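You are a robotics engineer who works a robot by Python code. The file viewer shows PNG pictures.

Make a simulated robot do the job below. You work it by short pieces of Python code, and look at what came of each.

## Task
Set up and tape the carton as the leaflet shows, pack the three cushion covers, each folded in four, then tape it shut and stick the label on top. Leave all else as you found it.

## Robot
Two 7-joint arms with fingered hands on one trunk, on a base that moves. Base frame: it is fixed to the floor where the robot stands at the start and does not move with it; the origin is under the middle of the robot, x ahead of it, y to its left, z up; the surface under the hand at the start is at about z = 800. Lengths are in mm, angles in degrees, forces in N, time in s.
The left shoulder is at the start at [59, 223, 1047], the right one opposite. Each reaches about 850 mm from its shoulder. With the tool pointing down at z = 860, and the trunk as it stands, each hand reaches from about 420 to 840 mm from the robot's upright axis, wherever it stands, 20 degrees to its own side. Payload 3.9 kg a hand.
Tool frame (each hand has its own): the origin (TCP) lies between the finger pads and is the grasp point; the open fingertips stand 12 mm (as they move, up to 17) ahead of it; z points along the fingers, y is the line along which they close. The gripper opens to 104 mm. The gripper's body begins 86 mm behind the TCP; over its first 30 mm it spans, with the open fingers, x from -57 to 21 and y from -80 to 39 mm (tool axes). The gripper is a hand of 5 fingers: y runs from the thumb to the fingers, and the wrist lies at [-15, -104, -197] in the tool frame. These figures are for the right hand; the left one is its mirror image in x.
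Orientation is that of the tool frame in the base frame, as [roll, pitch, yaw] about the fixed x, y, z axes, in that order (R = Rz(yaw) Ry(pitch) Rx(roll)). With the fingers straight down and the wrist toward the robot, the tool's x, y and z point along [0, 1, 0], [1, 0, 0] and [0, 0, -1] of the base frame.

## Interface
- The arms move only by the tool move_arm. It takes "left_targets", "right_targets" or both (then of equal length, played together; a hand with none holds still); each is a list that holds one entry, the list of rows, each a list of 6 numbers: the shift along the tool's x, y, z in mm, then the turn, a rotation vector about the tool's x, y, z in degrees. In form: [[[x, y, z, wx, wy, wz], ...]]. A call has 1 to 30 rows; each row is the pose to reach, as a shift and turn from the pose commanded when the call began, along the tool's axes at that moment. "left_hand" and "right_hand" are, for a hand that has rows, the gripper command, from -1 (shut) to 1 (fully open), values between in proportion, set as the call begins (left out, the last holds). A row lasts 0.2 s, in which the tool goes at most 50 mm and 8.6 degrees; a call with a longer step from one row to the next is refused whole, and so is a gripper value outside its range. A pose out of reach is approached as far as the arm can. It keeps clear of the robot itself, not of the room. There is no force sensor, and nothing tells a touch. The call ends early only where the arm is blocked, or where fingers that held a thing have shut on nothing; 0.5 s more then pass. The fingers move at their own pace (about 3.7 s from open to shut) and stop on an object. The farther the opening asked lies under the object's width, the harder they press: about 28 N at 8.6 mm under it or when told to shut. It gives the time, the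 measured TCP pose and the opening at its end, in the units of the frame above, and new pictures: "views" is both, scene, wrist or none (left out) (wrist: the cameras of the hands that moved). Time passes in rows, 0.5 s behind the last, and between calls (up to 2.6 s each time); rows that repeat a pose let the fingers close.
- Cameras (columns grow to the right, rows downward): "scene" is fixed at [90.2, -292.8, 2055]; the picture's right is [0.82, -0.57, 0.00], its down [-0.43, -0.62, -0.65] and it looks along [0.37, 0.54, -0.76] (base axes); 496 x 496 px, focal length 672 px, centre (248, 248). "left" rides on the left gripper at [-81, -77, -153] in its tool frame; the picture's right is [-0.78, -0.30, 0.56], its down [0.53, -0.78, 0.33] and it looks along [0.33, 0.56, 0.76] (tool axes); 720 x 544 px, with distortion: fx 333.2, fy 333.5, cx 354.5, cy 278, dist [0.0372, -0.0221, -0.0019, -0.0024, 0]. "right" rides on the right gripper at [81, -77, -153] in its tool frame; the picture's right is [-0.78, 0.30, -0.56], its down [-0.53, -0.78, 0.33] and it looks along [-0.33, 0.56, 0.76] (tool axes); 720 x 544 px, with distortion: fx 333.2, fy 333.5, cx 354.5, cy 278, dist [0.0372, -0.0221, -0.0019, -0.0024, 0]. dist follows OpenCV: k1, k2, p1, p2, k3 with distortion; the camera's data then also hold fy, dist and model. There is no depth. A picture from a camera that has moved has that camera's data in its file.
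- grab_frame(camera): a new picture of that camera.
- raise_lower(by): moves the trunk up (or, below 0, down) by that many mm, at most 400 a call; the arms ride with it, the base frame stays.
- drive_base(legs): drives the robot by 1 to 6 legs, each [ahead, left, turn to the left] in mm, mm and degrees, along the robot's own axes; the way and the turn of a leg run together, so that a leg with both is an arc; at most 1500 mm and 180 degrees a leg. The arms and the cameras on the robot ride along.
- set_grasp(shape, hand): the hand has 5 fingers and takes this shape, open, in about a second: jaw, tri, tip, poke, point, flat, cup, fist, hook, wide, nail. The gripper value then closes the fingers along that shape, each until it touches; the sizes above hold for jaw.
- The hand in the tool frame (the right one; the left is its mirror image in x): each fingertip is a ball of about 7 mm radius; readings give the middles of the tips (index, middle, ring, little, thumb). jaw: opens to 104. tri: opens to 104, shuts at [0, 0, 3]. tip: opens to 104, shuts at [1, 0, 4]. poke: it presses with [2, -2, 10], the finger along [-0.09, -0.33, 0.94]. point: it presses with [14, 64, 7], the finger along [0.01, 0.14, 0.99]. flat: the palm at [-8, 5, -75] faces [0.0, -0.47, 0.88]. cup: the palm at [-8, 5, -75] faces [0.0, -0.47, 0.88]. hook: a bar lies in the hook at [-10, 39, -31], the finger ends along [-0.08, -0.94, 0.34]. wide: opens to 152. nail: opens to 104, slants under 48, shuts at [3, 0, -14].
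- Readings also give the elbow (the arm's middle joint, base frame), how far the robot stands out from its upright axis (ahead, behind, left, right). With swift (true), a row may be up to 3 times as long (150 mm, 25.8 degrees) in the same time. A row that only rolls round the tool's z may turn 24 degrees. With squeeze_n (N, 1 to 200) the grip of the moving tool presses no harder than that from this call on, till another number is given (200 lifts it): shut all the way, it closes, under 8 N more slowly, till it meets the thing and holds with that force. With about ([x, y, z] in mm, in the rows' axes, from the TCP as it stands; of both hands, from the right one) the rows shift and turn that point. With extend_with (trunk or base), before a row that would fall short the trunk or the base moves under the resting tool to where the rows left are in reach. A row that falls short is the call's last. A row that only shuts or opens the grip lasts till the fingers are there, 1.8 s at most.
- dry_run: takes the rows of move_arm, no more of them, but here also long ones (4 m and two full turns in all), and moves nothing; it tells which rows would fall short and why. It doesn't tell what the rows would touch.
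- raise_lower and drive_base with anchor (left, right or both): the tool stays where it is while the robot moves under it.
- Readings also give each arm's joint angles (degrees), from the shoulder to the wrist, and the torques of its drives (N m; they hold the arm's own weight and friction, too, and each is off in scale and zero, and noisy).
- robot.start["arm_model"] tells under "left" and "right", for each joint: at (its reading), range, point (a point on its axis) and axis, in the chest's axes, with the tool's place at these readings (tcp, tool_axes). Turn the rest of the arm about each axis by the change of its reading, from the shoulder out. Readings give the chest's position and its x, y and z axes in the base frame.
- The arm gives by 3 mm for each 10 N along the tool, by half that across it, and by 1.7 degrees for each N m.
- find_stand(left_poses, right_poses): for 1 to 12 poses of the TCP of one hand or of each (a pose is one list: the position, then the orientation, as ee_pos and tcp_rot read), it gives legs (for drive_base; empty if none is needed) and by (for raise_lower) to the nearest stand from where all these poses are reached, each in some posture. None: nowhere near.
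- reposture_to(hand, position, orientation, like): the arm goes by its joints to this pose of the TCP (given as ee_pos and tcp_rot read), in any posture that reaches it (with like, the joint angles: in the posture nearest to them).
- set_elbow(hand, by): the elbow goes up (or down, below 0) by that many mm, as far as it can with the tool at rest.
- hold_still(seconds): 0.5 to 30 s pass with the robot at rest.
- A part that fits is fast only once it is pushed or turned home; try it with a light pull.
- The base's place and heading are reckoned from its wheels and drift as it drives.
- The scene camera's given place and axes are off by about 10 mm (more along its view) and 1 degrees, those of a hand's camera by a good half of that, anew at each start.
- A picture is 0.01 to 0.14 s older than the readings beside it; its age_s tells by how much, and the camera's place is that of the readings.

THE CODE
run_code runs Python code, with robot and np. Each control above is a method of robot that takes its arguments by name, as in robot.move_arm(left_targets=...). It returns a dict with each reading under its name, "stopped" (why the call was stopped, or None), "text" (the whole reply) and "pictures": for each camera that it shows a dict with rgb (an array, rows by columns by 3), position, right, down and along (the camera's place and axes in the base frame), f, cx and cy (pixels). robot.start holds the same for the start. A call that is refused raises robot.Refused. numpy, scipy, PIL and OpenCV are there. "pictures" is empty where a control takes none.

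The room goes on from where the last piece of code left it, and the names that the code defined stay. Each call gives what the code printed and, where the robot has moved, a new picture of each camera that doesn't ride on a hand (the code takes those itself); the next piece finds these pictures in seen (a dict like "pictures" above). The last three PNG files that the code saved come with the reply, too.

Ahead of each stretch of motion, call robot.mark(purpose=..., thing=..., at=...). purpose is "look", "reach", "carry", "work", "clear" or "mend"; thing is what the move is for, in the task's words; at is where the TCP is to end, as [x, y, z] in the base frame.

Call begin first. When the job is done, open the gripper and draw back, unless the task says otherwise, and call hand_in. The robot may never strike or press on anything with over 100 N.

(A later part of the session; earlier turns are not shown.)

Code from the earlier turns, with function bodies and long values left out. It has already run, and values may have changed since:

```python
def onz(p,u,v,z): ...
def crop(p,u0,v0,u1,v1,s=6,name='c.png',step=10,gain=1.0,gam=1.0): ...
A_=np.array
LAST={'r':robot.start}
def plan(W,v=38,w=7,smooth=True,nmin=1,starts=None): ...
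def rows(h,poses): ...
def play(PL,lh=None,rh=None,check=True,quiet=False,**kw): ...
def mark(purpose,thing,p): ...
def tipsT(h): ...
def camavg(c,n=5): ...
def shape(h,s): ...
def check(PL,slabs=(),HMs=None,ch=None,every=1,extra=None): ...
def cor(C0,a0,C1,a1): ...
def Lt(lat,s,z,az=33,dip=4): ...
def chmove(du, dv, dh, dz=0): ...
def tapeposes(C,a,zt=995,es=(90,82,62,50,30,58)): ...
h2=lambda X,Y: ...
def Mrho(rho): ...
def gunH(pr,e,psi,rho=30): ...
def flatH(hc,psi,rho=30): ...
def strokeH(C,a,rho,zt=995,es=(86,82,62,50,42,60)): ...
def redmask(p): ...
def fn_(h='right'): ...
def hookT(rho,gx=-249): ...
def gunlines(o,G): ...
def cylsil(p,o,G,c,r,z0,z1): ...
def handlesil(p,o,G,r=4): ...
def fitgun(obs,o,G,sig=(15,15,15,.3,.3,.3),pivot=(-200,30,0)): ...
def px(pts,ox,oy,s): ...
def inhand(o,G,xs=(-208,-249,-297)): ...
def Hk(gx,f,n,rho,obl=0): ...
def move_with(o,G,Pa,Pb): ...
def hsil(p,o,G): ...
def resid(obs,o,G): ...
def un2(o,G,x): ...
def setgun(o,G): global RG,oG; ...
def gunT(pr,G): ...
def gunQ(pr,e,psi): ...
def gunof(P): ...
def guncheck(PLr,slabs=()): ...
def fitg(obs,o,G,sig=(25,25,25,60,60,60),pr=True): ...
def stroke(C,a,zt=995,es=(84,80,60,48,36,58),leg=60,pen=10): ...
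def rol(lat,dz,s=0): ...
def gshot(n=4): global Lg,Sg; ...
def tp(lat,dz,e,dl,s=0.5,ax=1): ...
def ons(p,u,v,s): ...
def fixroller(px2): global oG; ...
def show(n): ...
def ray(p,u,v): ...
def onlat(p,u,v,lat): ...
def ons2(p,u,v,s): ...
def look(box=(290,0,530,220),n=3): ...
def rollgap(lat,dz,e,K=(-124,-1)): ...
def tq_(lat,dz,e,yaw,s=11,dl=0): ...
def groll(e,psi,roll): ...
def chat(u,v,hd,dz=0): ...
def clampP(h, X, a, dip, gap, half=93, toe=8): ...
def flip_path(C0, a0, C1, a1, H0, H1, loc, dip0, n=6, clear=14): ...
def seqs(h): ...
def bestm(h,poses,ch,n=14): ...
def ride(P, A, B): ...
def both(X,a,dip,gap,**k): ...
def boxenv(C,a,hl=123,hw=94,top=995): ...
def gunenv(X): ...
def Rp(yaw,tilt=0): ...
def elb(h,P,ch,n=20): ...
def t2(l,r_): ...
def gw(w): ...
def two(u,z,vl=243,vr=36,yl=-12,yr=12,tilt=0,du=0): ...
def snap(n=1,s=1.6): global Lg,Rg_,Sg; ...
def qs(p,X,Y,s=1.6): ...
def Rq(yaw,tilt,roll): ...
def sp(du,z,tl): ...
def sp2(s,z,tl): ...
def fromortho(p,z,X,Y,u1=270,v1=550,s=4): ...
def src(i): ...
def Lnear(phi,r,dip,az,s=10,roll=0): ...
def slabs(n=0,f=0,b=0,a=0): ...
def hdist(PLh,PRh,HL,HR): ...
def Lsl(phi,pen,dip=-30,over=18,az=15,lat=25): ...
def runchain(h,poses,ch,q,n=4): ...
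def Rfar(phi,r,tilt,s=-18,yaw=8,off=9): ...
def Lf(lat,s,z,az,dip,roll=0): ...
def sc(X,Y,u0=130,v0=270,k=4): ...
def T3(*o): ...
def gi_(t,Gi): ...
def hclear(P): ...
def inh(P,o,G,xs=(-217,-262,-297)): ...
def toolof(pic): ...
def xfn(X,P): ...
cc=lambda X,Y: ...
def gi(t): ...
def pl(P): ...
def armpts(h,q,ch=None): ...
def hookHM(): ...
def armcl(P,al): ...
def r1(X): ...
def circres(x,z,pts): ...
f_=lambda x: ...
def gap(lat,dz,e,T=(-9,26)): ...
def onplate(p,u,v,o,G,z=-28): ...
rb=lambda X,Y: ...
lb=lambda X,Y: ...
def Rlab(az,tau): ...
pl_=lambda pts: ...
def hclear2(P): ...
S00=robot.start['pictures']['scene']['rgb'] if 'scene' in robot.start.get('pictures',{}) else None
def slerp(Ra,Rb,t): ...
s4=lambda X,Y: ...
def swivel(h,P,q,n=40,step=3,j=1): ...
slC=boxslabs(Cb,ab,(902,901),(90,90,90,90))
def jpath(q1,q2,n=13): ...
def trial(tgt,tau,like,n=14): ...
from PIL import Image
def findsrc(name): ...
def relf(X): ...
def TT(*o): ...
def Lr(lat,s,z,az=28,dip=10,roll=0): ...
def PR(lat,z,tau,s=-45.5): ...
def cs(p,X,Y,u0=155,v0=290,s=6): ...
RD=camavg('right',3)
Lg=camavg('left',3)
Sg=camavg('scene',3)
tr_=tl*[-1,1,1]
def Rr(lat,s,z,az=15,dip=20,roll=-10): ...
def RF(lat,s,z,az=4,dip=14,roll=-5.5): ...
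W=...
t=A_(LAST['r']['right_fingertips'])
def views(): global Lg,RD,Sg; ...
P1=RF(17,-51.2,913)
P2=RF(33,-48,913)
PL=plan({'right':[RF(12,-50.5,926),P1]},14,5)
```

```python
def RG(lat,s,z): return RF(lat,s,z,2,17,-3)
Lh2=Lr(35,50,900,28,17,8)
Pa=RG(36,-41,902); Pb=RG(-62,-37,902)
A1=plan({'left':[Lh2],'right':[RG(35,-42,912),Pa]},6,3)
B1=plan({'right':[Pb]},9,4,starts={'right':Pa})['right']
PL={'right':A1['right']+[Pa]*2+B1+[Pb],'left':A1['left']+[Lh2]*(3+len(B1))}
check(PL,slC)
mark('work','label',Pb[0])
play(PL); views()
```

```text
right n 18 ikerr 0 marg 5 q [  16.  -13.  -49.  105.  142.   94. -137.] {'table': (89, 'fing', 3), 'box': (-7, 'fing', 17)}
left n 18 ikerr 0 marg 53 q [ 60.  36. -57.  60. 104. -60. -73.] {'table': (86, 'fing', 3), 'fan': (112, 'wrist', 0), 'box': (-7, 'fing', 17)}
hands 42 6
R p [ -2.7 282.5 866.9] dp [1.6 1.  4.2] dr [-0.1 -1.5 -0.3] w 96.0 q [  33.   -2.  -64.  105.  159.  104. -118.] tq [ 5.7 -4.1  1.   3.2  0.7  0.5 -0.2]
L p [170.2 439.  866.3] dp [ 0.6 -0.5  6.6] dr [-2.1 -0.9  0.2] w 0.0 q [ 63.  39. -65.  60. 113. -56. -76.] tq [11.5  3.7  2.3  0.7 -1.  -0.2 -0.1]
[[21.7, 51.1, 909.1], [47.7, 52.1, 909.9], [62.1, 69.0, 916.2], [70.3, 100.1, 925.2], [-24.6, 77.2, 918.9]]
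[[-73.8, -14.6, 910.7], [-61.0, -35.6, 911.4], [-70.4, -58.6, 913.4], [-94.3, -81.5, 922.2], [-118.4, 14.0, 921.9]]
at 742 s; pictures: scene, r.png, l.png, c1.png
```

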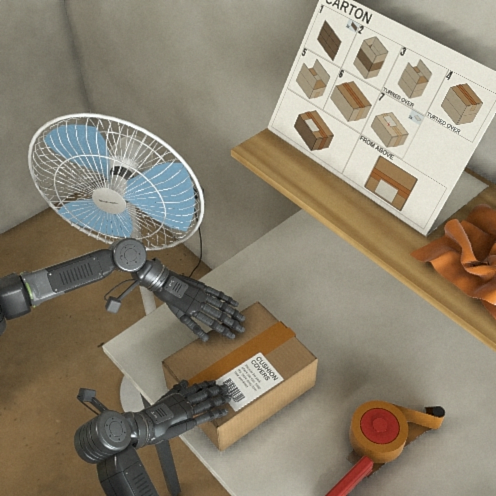

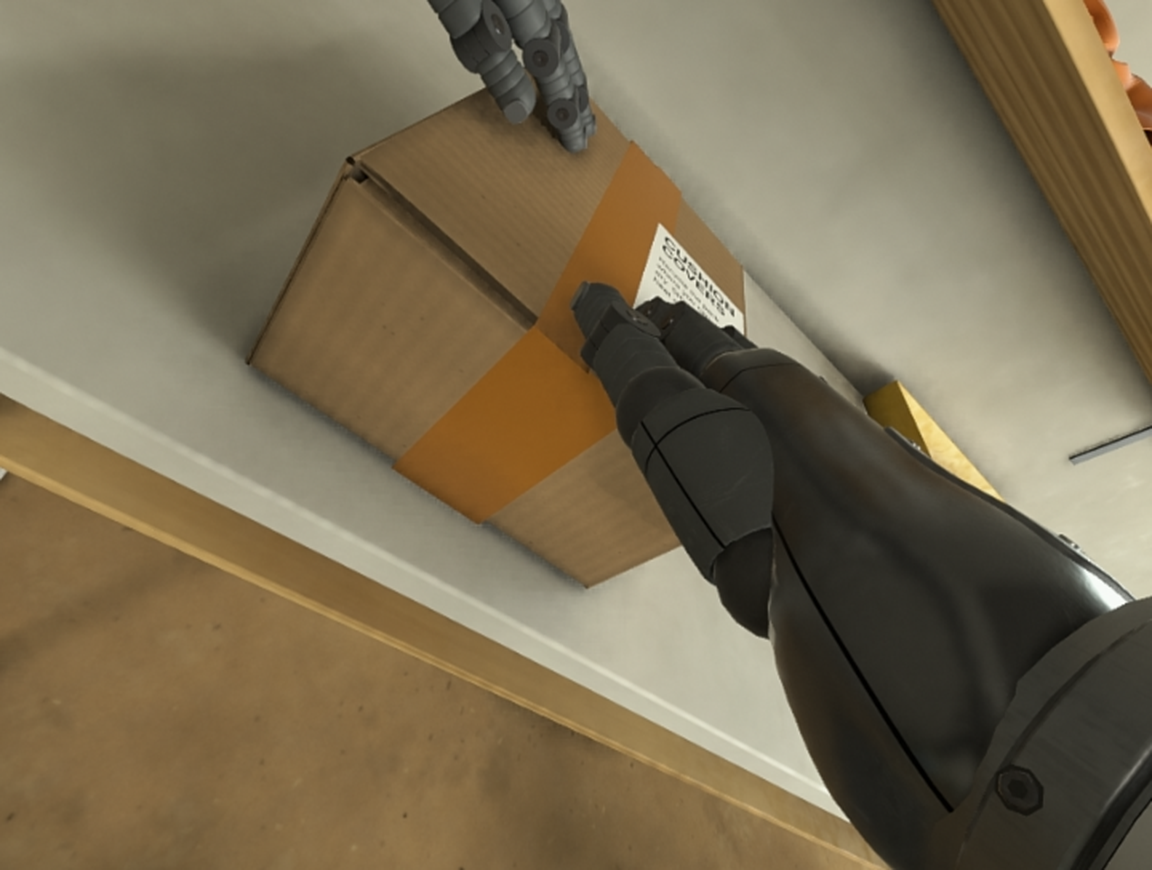

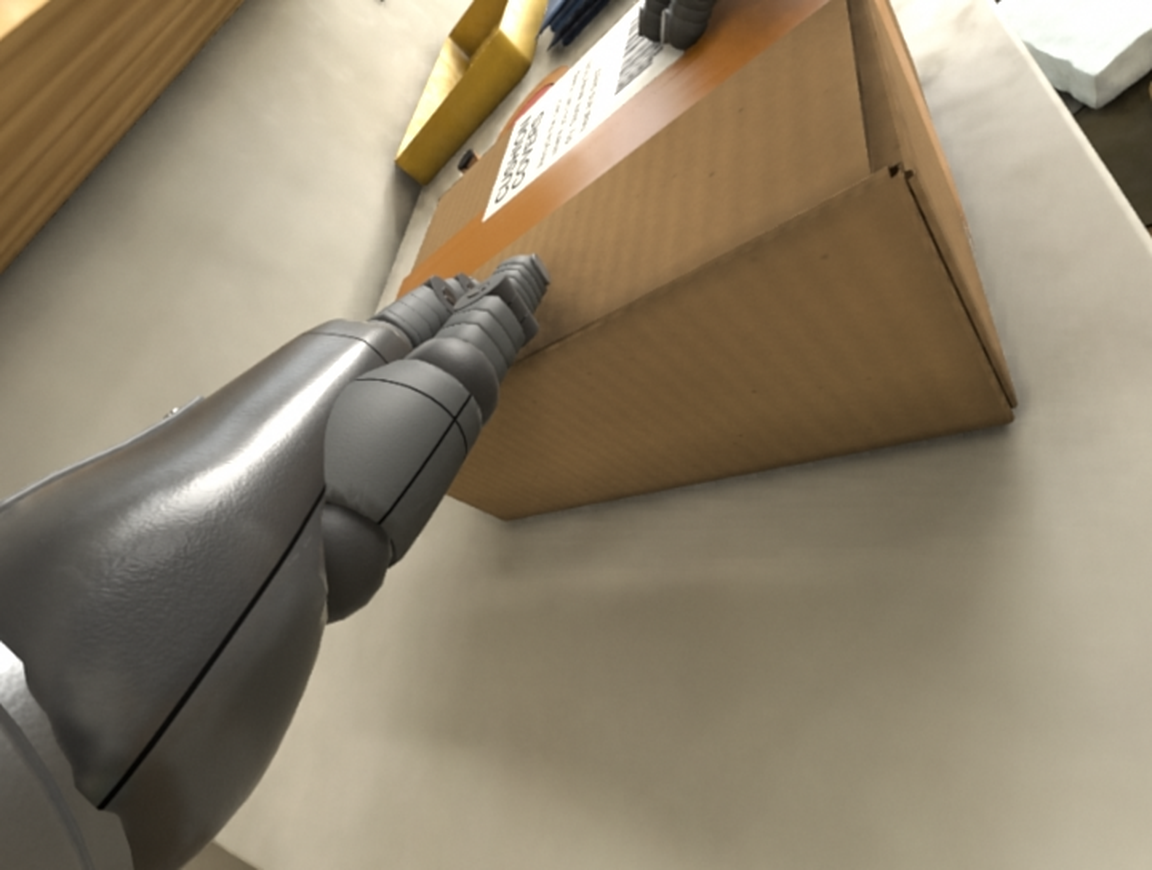

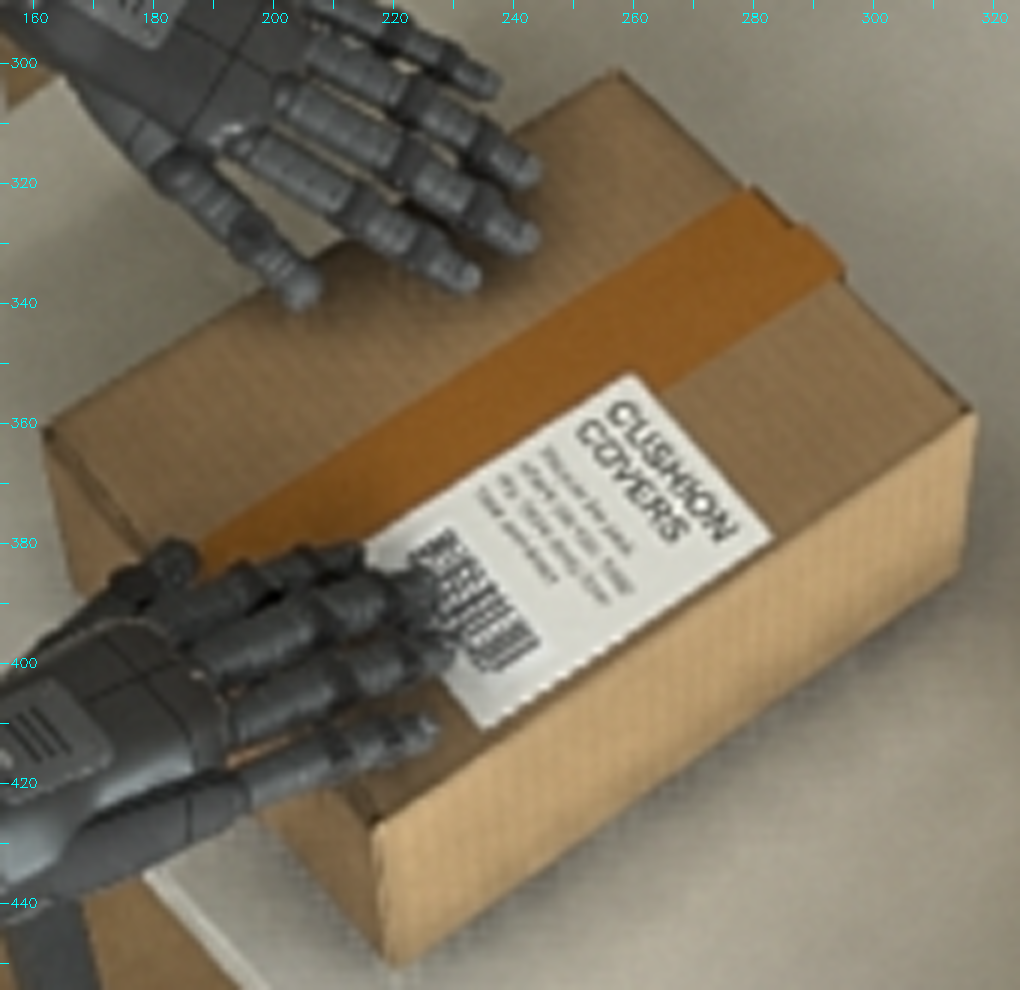

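```python
def RG2(lat,s,z): return RF(lat,s,z,1,16,-1)
Pa=RG2(36,-63,902); Pb=RG2(-61,-58,902)
A1=plan({'right':[RG(-58,-39,922),RG2(-15,-52,932),RG2(32,-62,924),RG2(36,-63,912)]},20,5)['right']
A2=plan({'right':[Pa]},6,3,starts={'right':A1[-1]})['right']
B1=plan({'right':[Pb]},9,4,starts={'right':Pa})['right']
PL={'right':A1+A2+[Pa]*2+B1+[Pb]}
check(PL,slC)
mark('work','label',Pb[0])
play(PL); views()
```

```text
right n 24 ikerr 0 marg 8 q [  14.  -11.  -47.  108.  142.   92. -136.] {'table': (89, 'fing', 9), 'box': (-7, 'fing', 23)}
R p [ -3.2 265.6 865.2] dp [0.6 1.1 3.9] dr [-0.1 -1.6  0.1] w 96.0 q [  26.   -1.  -60.  108.  154.  101. -122.] tq [ 5.6 -3.9  0.8  3.   0.7  0.7 -0.1]
[[21.6, 51.1, 909.3], [47.6, 52.2, 910.0], [62.0, 69.1, 916.4], [70.2, 100.2, 925.3], [-24.7, 77.1, 919.0]]
[[-74.1, -34.3, 911.5], [-61.1, -55.9, 911.3], [-71.2, -77.6, 911.0], [-95.5, -101.5, 920.0], [-117.8, -5.5, 922.5]]
at 747 s; pictures: scene, r.png, l.png, c1.png
```

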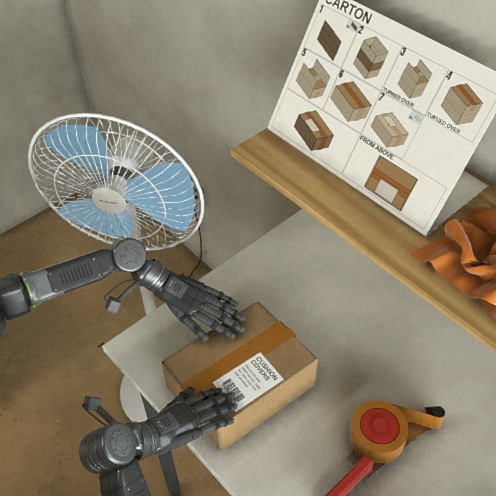

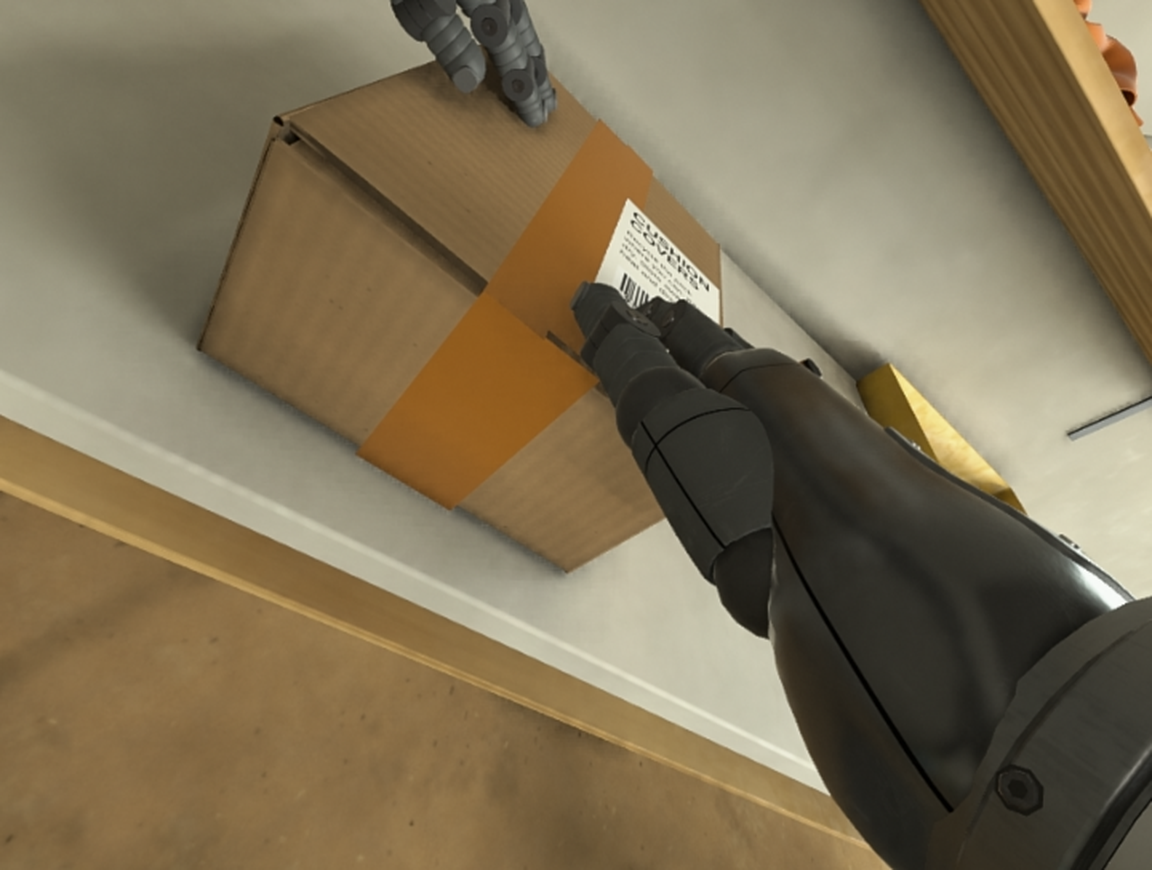

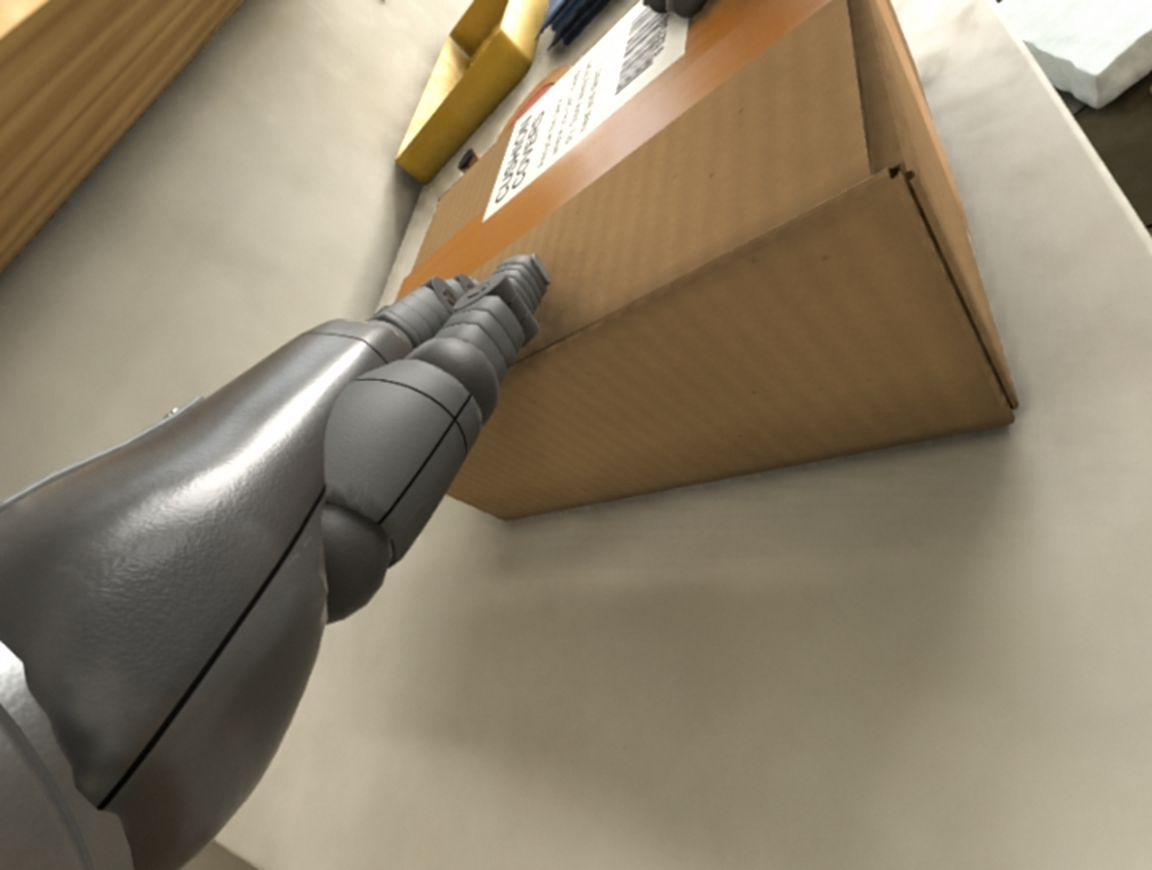

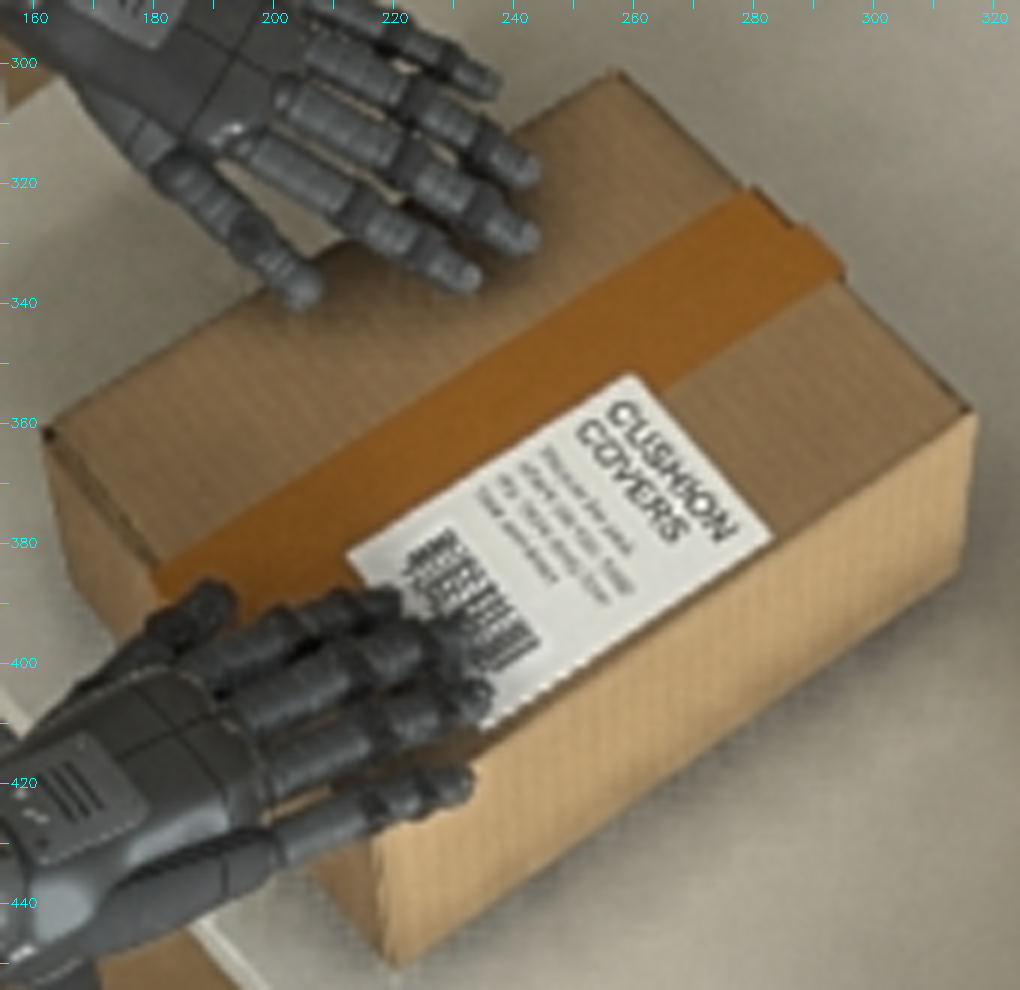

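```python
W={'right':[RF(-61,-58,930,1,14,-1),RF(-95,-85,985,4,0,-3),RF(-165,-150,1030,8,-12,-5)],
   'left':[Lr(35,50,930,28,16,8),Lr(10,85,985,36,8,5),Lr(-90,170,1030,55,-2,0)]}
PL=plan(W,26,6); check(PL,slC)
print(robot.dry_run(**{h+'_targets':rows(h,PL[h]) for h in PL})['text'][:300])
```

```text
right n 10 ikerr 0 marg 5 q [   5.   16.  -68.  139.  118.   89. -132.] {'table': (101, 'fing', 0), 'box': (-4, 'fing', 0)}
left n 10 ikerr 0 marg 27 q [ 29.  82. -43. 107. 137. -23. -64.] {'table': (99, 'fing', 0), 'fan': (116, 'wrist', 0), 'box': (-6, 'fing', 0)}
hands 98 0
every row is in reach
left fingertips at the last pose, as now bent (base frame): [[337.0, 482.0, 1028.0], [359.0, 495.0, 1029.0], [362.0, 519.0, 1029.0], [352.0, 551.0, 1028.0], [283.0, 481.0, 1029.0]]
right fingertips at the last pose, as now bent (base frame): [[277.0, 184.0, 1025.0], [292.0, 165
at 747 s; pictures: scene
```

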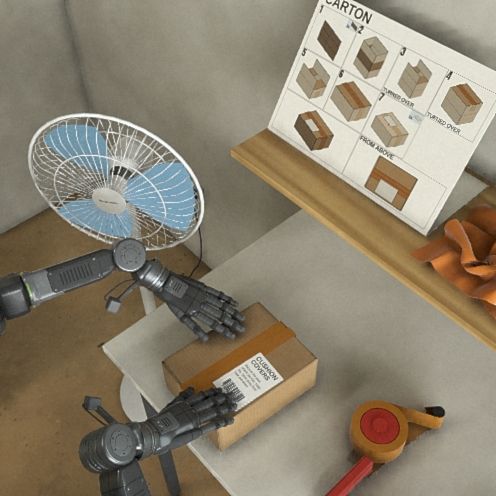

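```python
W['right'][1]=RF(-85,-85,985,3,2,-3); W['right'][2]=RF(-130,-160,1035,3,-8,-4)
PL=plan(W,26,6); check(PL,slC)
mark('clear','carton',W['right'][-1][0])
play(PL,lh=1,rh=1); views()
Image.fromarray(Sg['rgb']).resize((992,992),Image.LANCZOS).save('s.png')
```

```text
right n 10 ikerr 0 marg 6 q [   8.    9.  -61.  138.  124.   93. -138.] {'table': (101, 'fing', 0), 'box': (-4, 'fing', 0)}
left n 10 ikerr 0 marg 27 q [ 29.  82. -43. 107. 137. -23. -64.] {'table': (99, 'fing', 0), 'fan': (116, 'wrist', 0), 'box': (-6, 'fing', 0)}
hands 98 0
R p [-55.8 162.3 956.6] dp [-0.1  1.8 -0.2] dr [-0.   0.   0.1] w 0.0 q [  16.   13.  -66.  138.  128.  100. -132.] tq [ 6.  -1.6  2.3  4.5 -0.5 -0.6 -0. ]
L p [ 24.2 528.3 959.2] dp [-0.2  1.8 -1.1] dr [-0.3 -0.2 -0.2] w 96.0 q [ 35.  83. -49. 107. 140. -22. -67.] tq [ 8.2 10.1  7.5  1.2  0.4  0.4  0. ]
[[-102.7, 165.2, 1029.1], [-80.0, 178.3, 1028.8], [-75.6, 200.9, 1029.6], [-83.3, 233.4, 1028.1], [-156.4, 168.4, 1028.3]]
[[-143.2, -137.4, 1026.4], [-130.3, -157.3, 1034.2], [-139.9, -178.6, 1035.3], [-164.4, -203.9, 1034.3], [-188.8, -109.0, 1023.9]]
at 750 s; pictures: scene, l.png, c1.png, s.png
```

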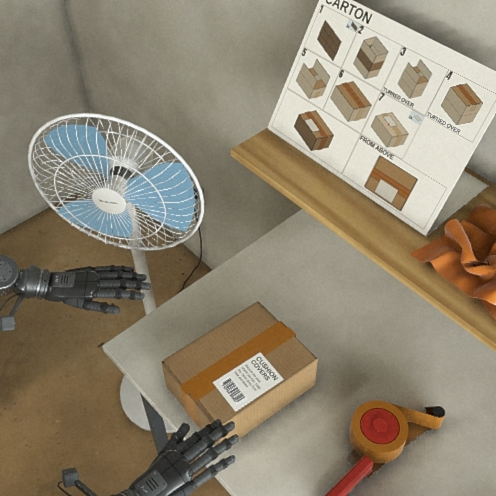

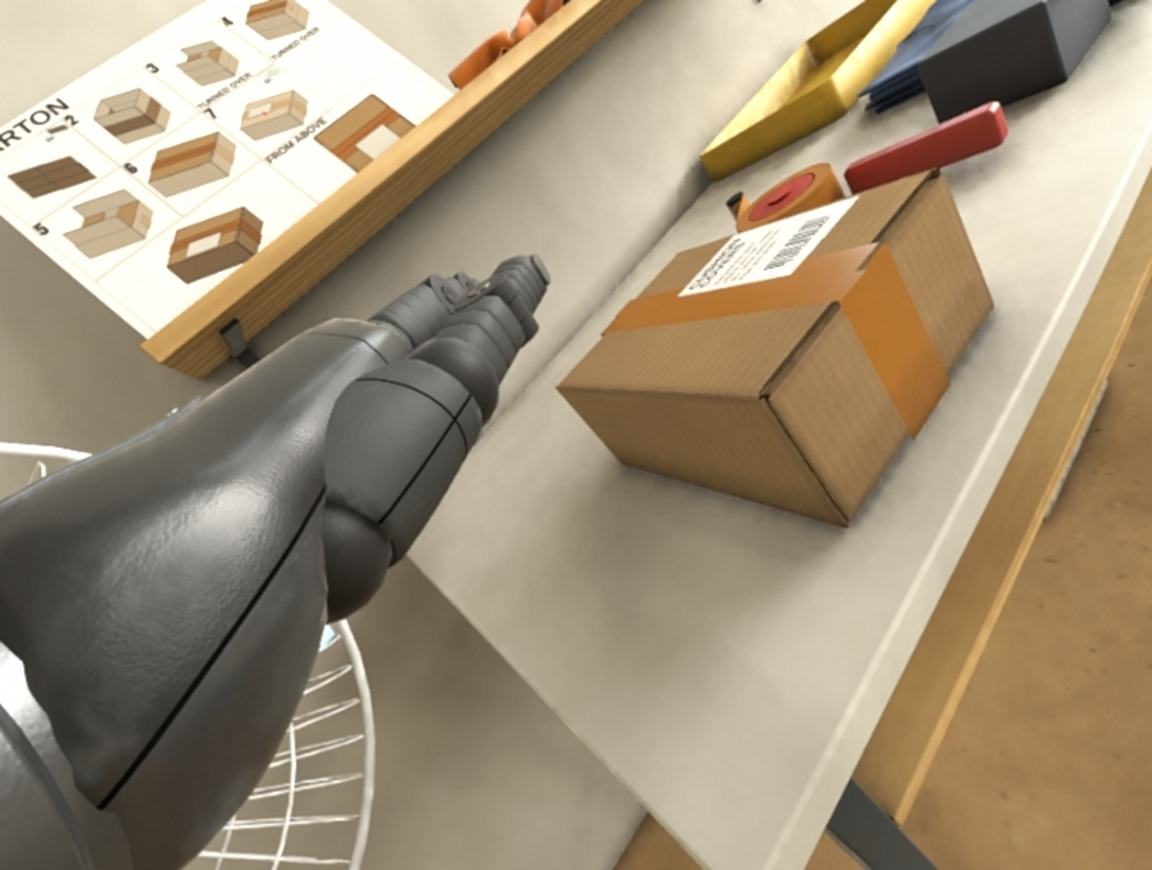

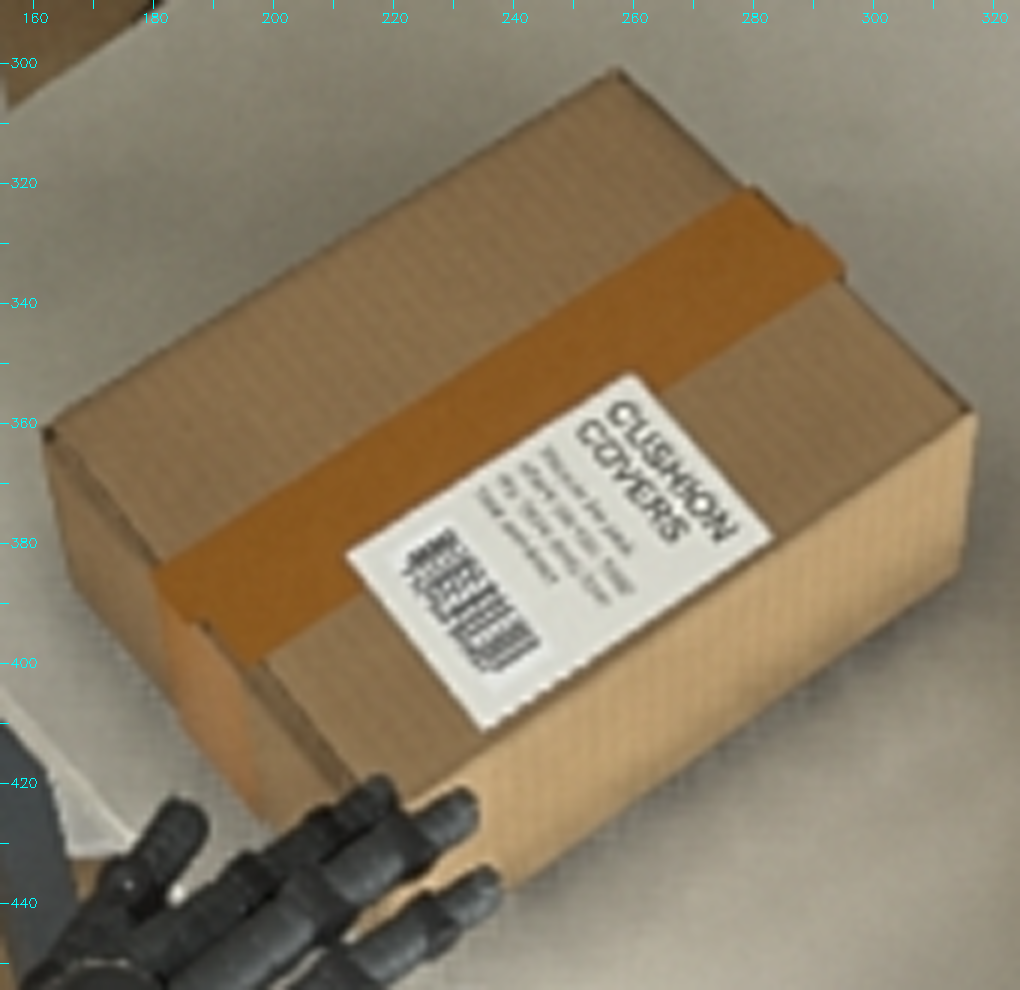

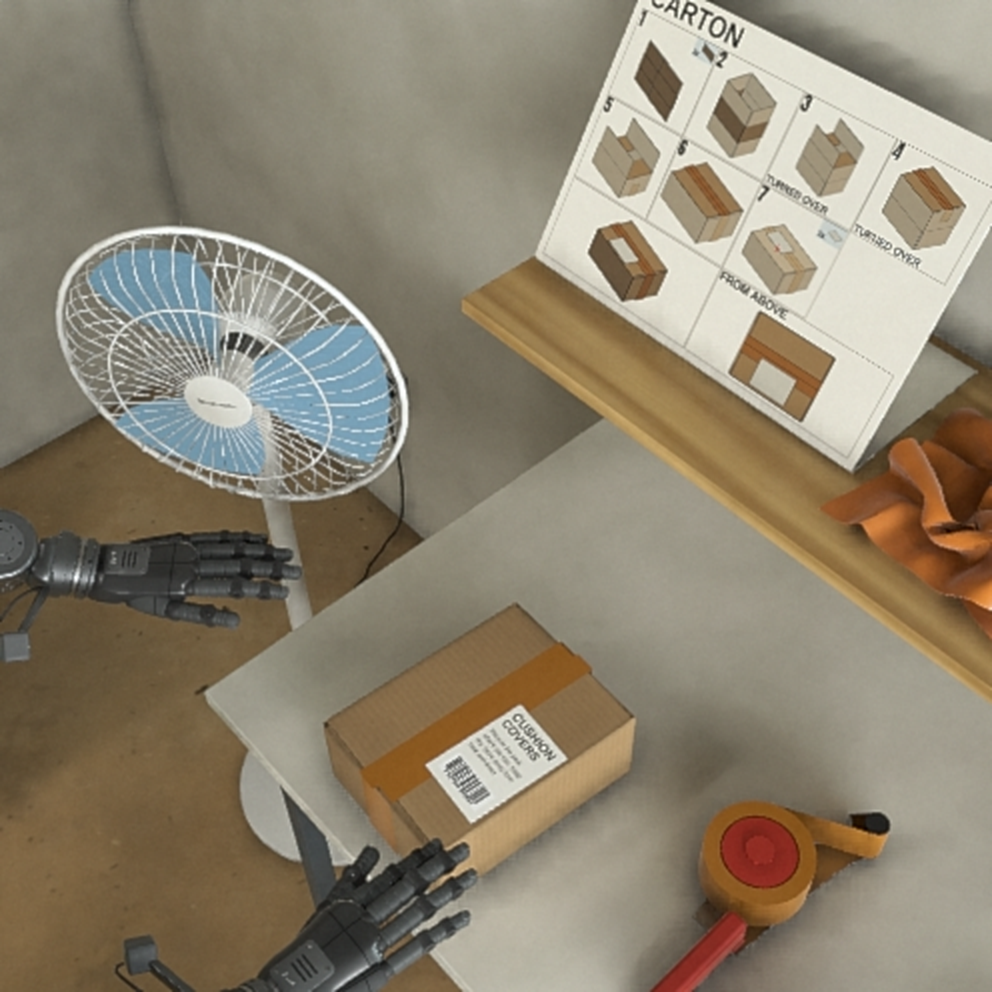

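```python
S0=S00['rgb'] if isinstance(S00,dict) else S00
Image.fromarray(np.hstack([S0,Sg['rgb']]).astype(np.uint8)).resize((1488,744),Image.LANCZOS).save('cmp.png')
Image.fromarray(RD['rgb']).resize((1152,870),Image.LANCZOS).save('r2.png')
for n,(u,v) in dict(FL=(631,373),FR=(774,537),NR=(483,731),NL=(344,552)).items(): print(n,relf(onz(*cs(Sg,u,v),906)))
crop(Lg,330,90,640,340,4,'c3.png',20)
```

```text
FL [ 42.2 -11.4 906. ]
FR [ 40.3 -88.5 906. ]
NR [-74.3 -85.6 906. ]
NL [-71.8  -7.4 906. ]
at 750 s; pictures: cmp.png, r2.png, c3.png
```

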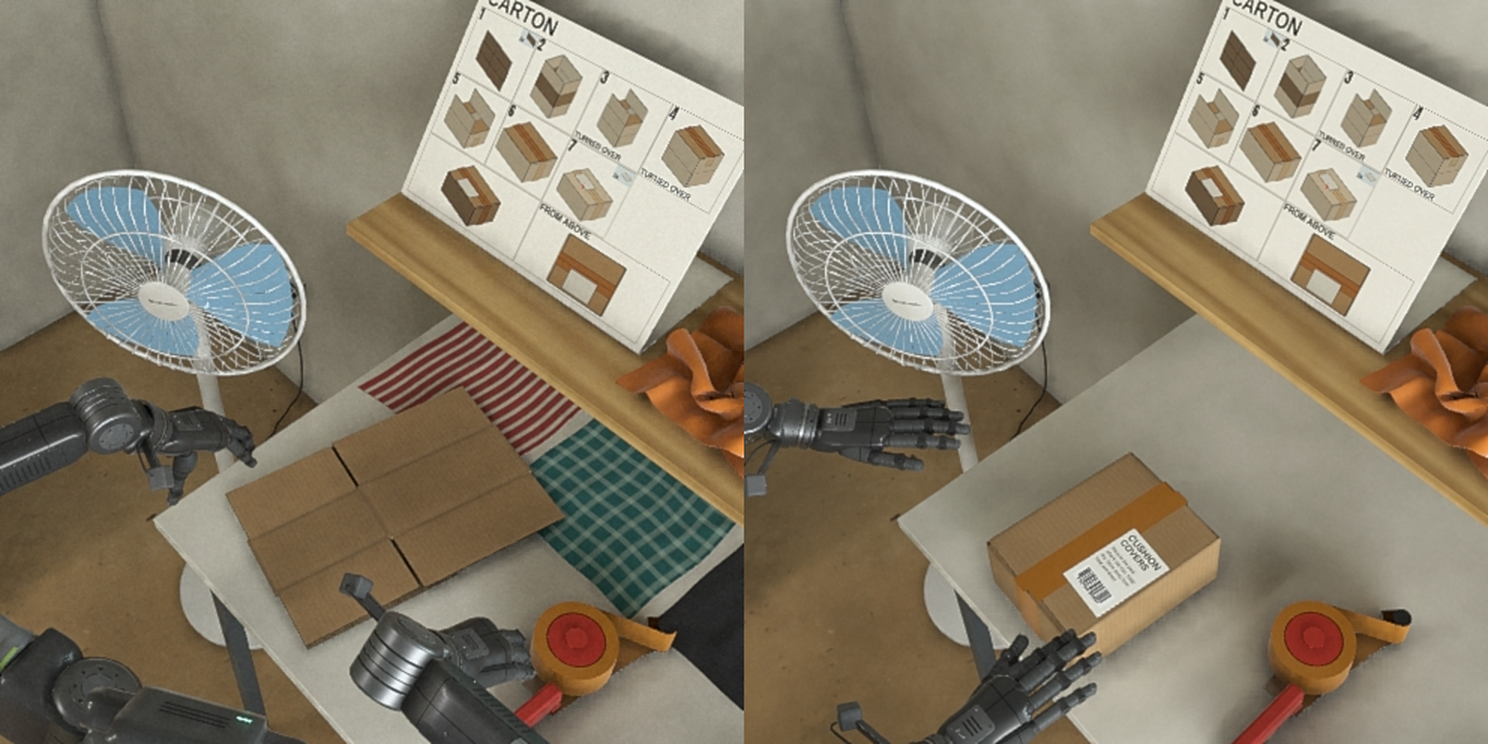

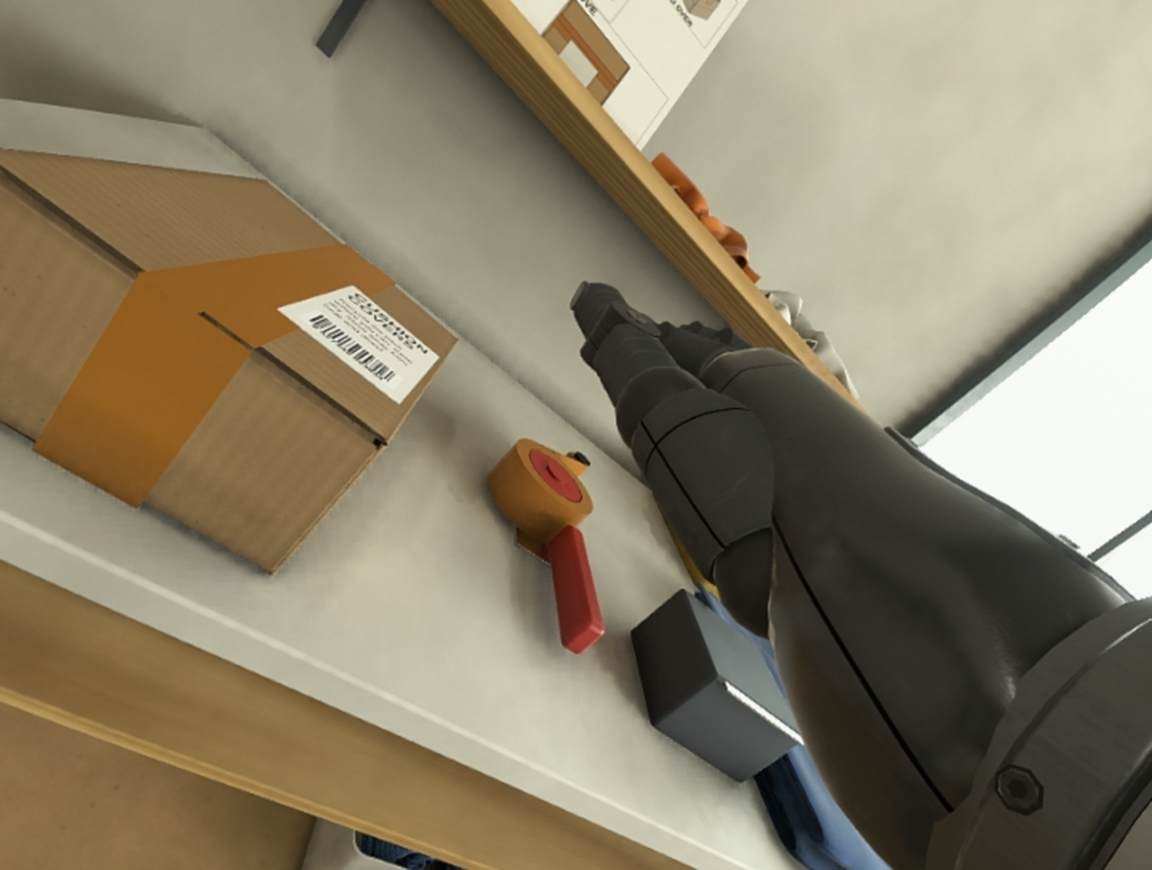

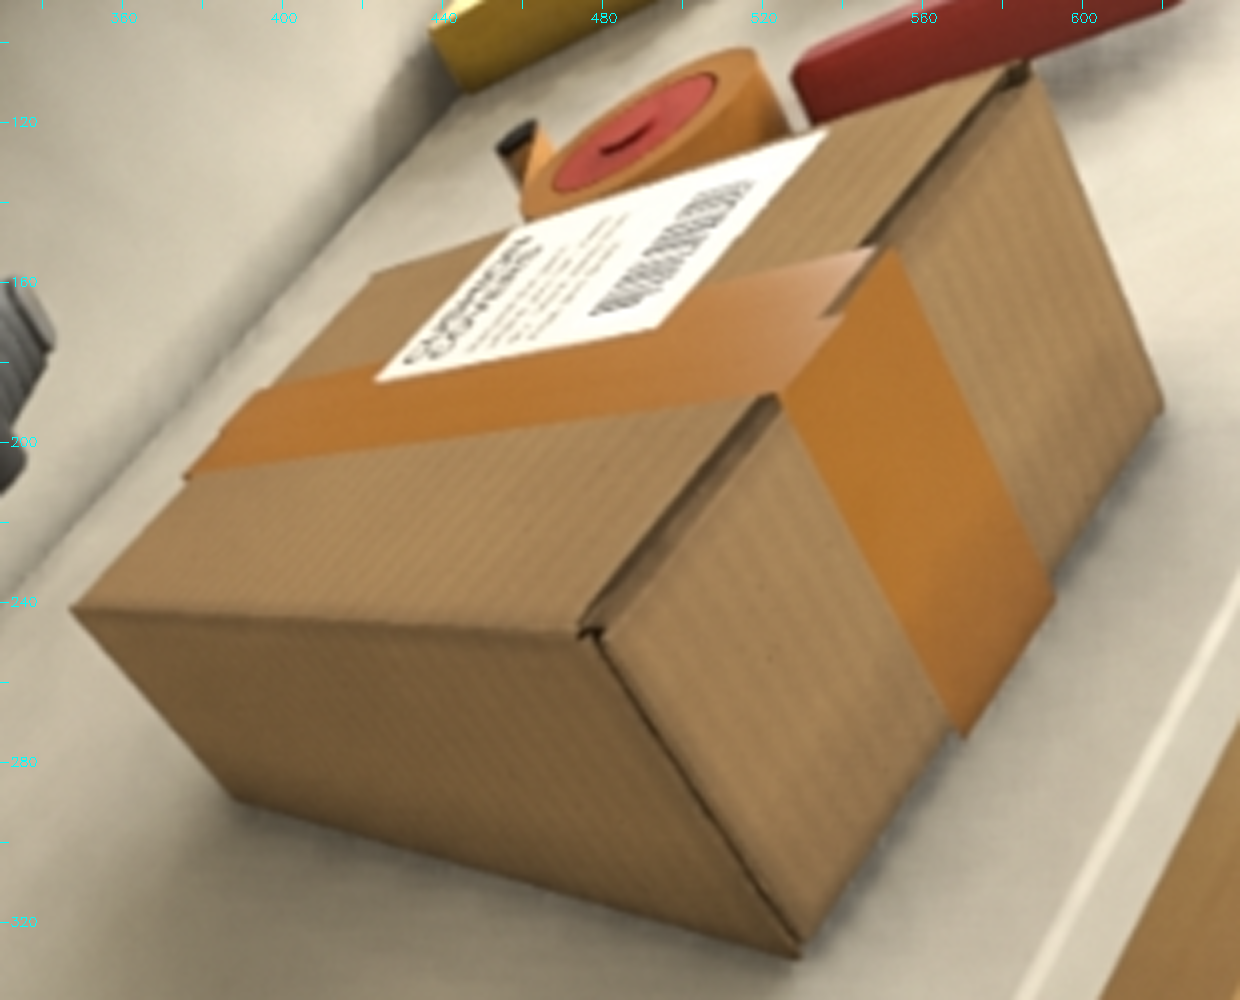

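Request:
hand_in()

```text
Handed in.
```

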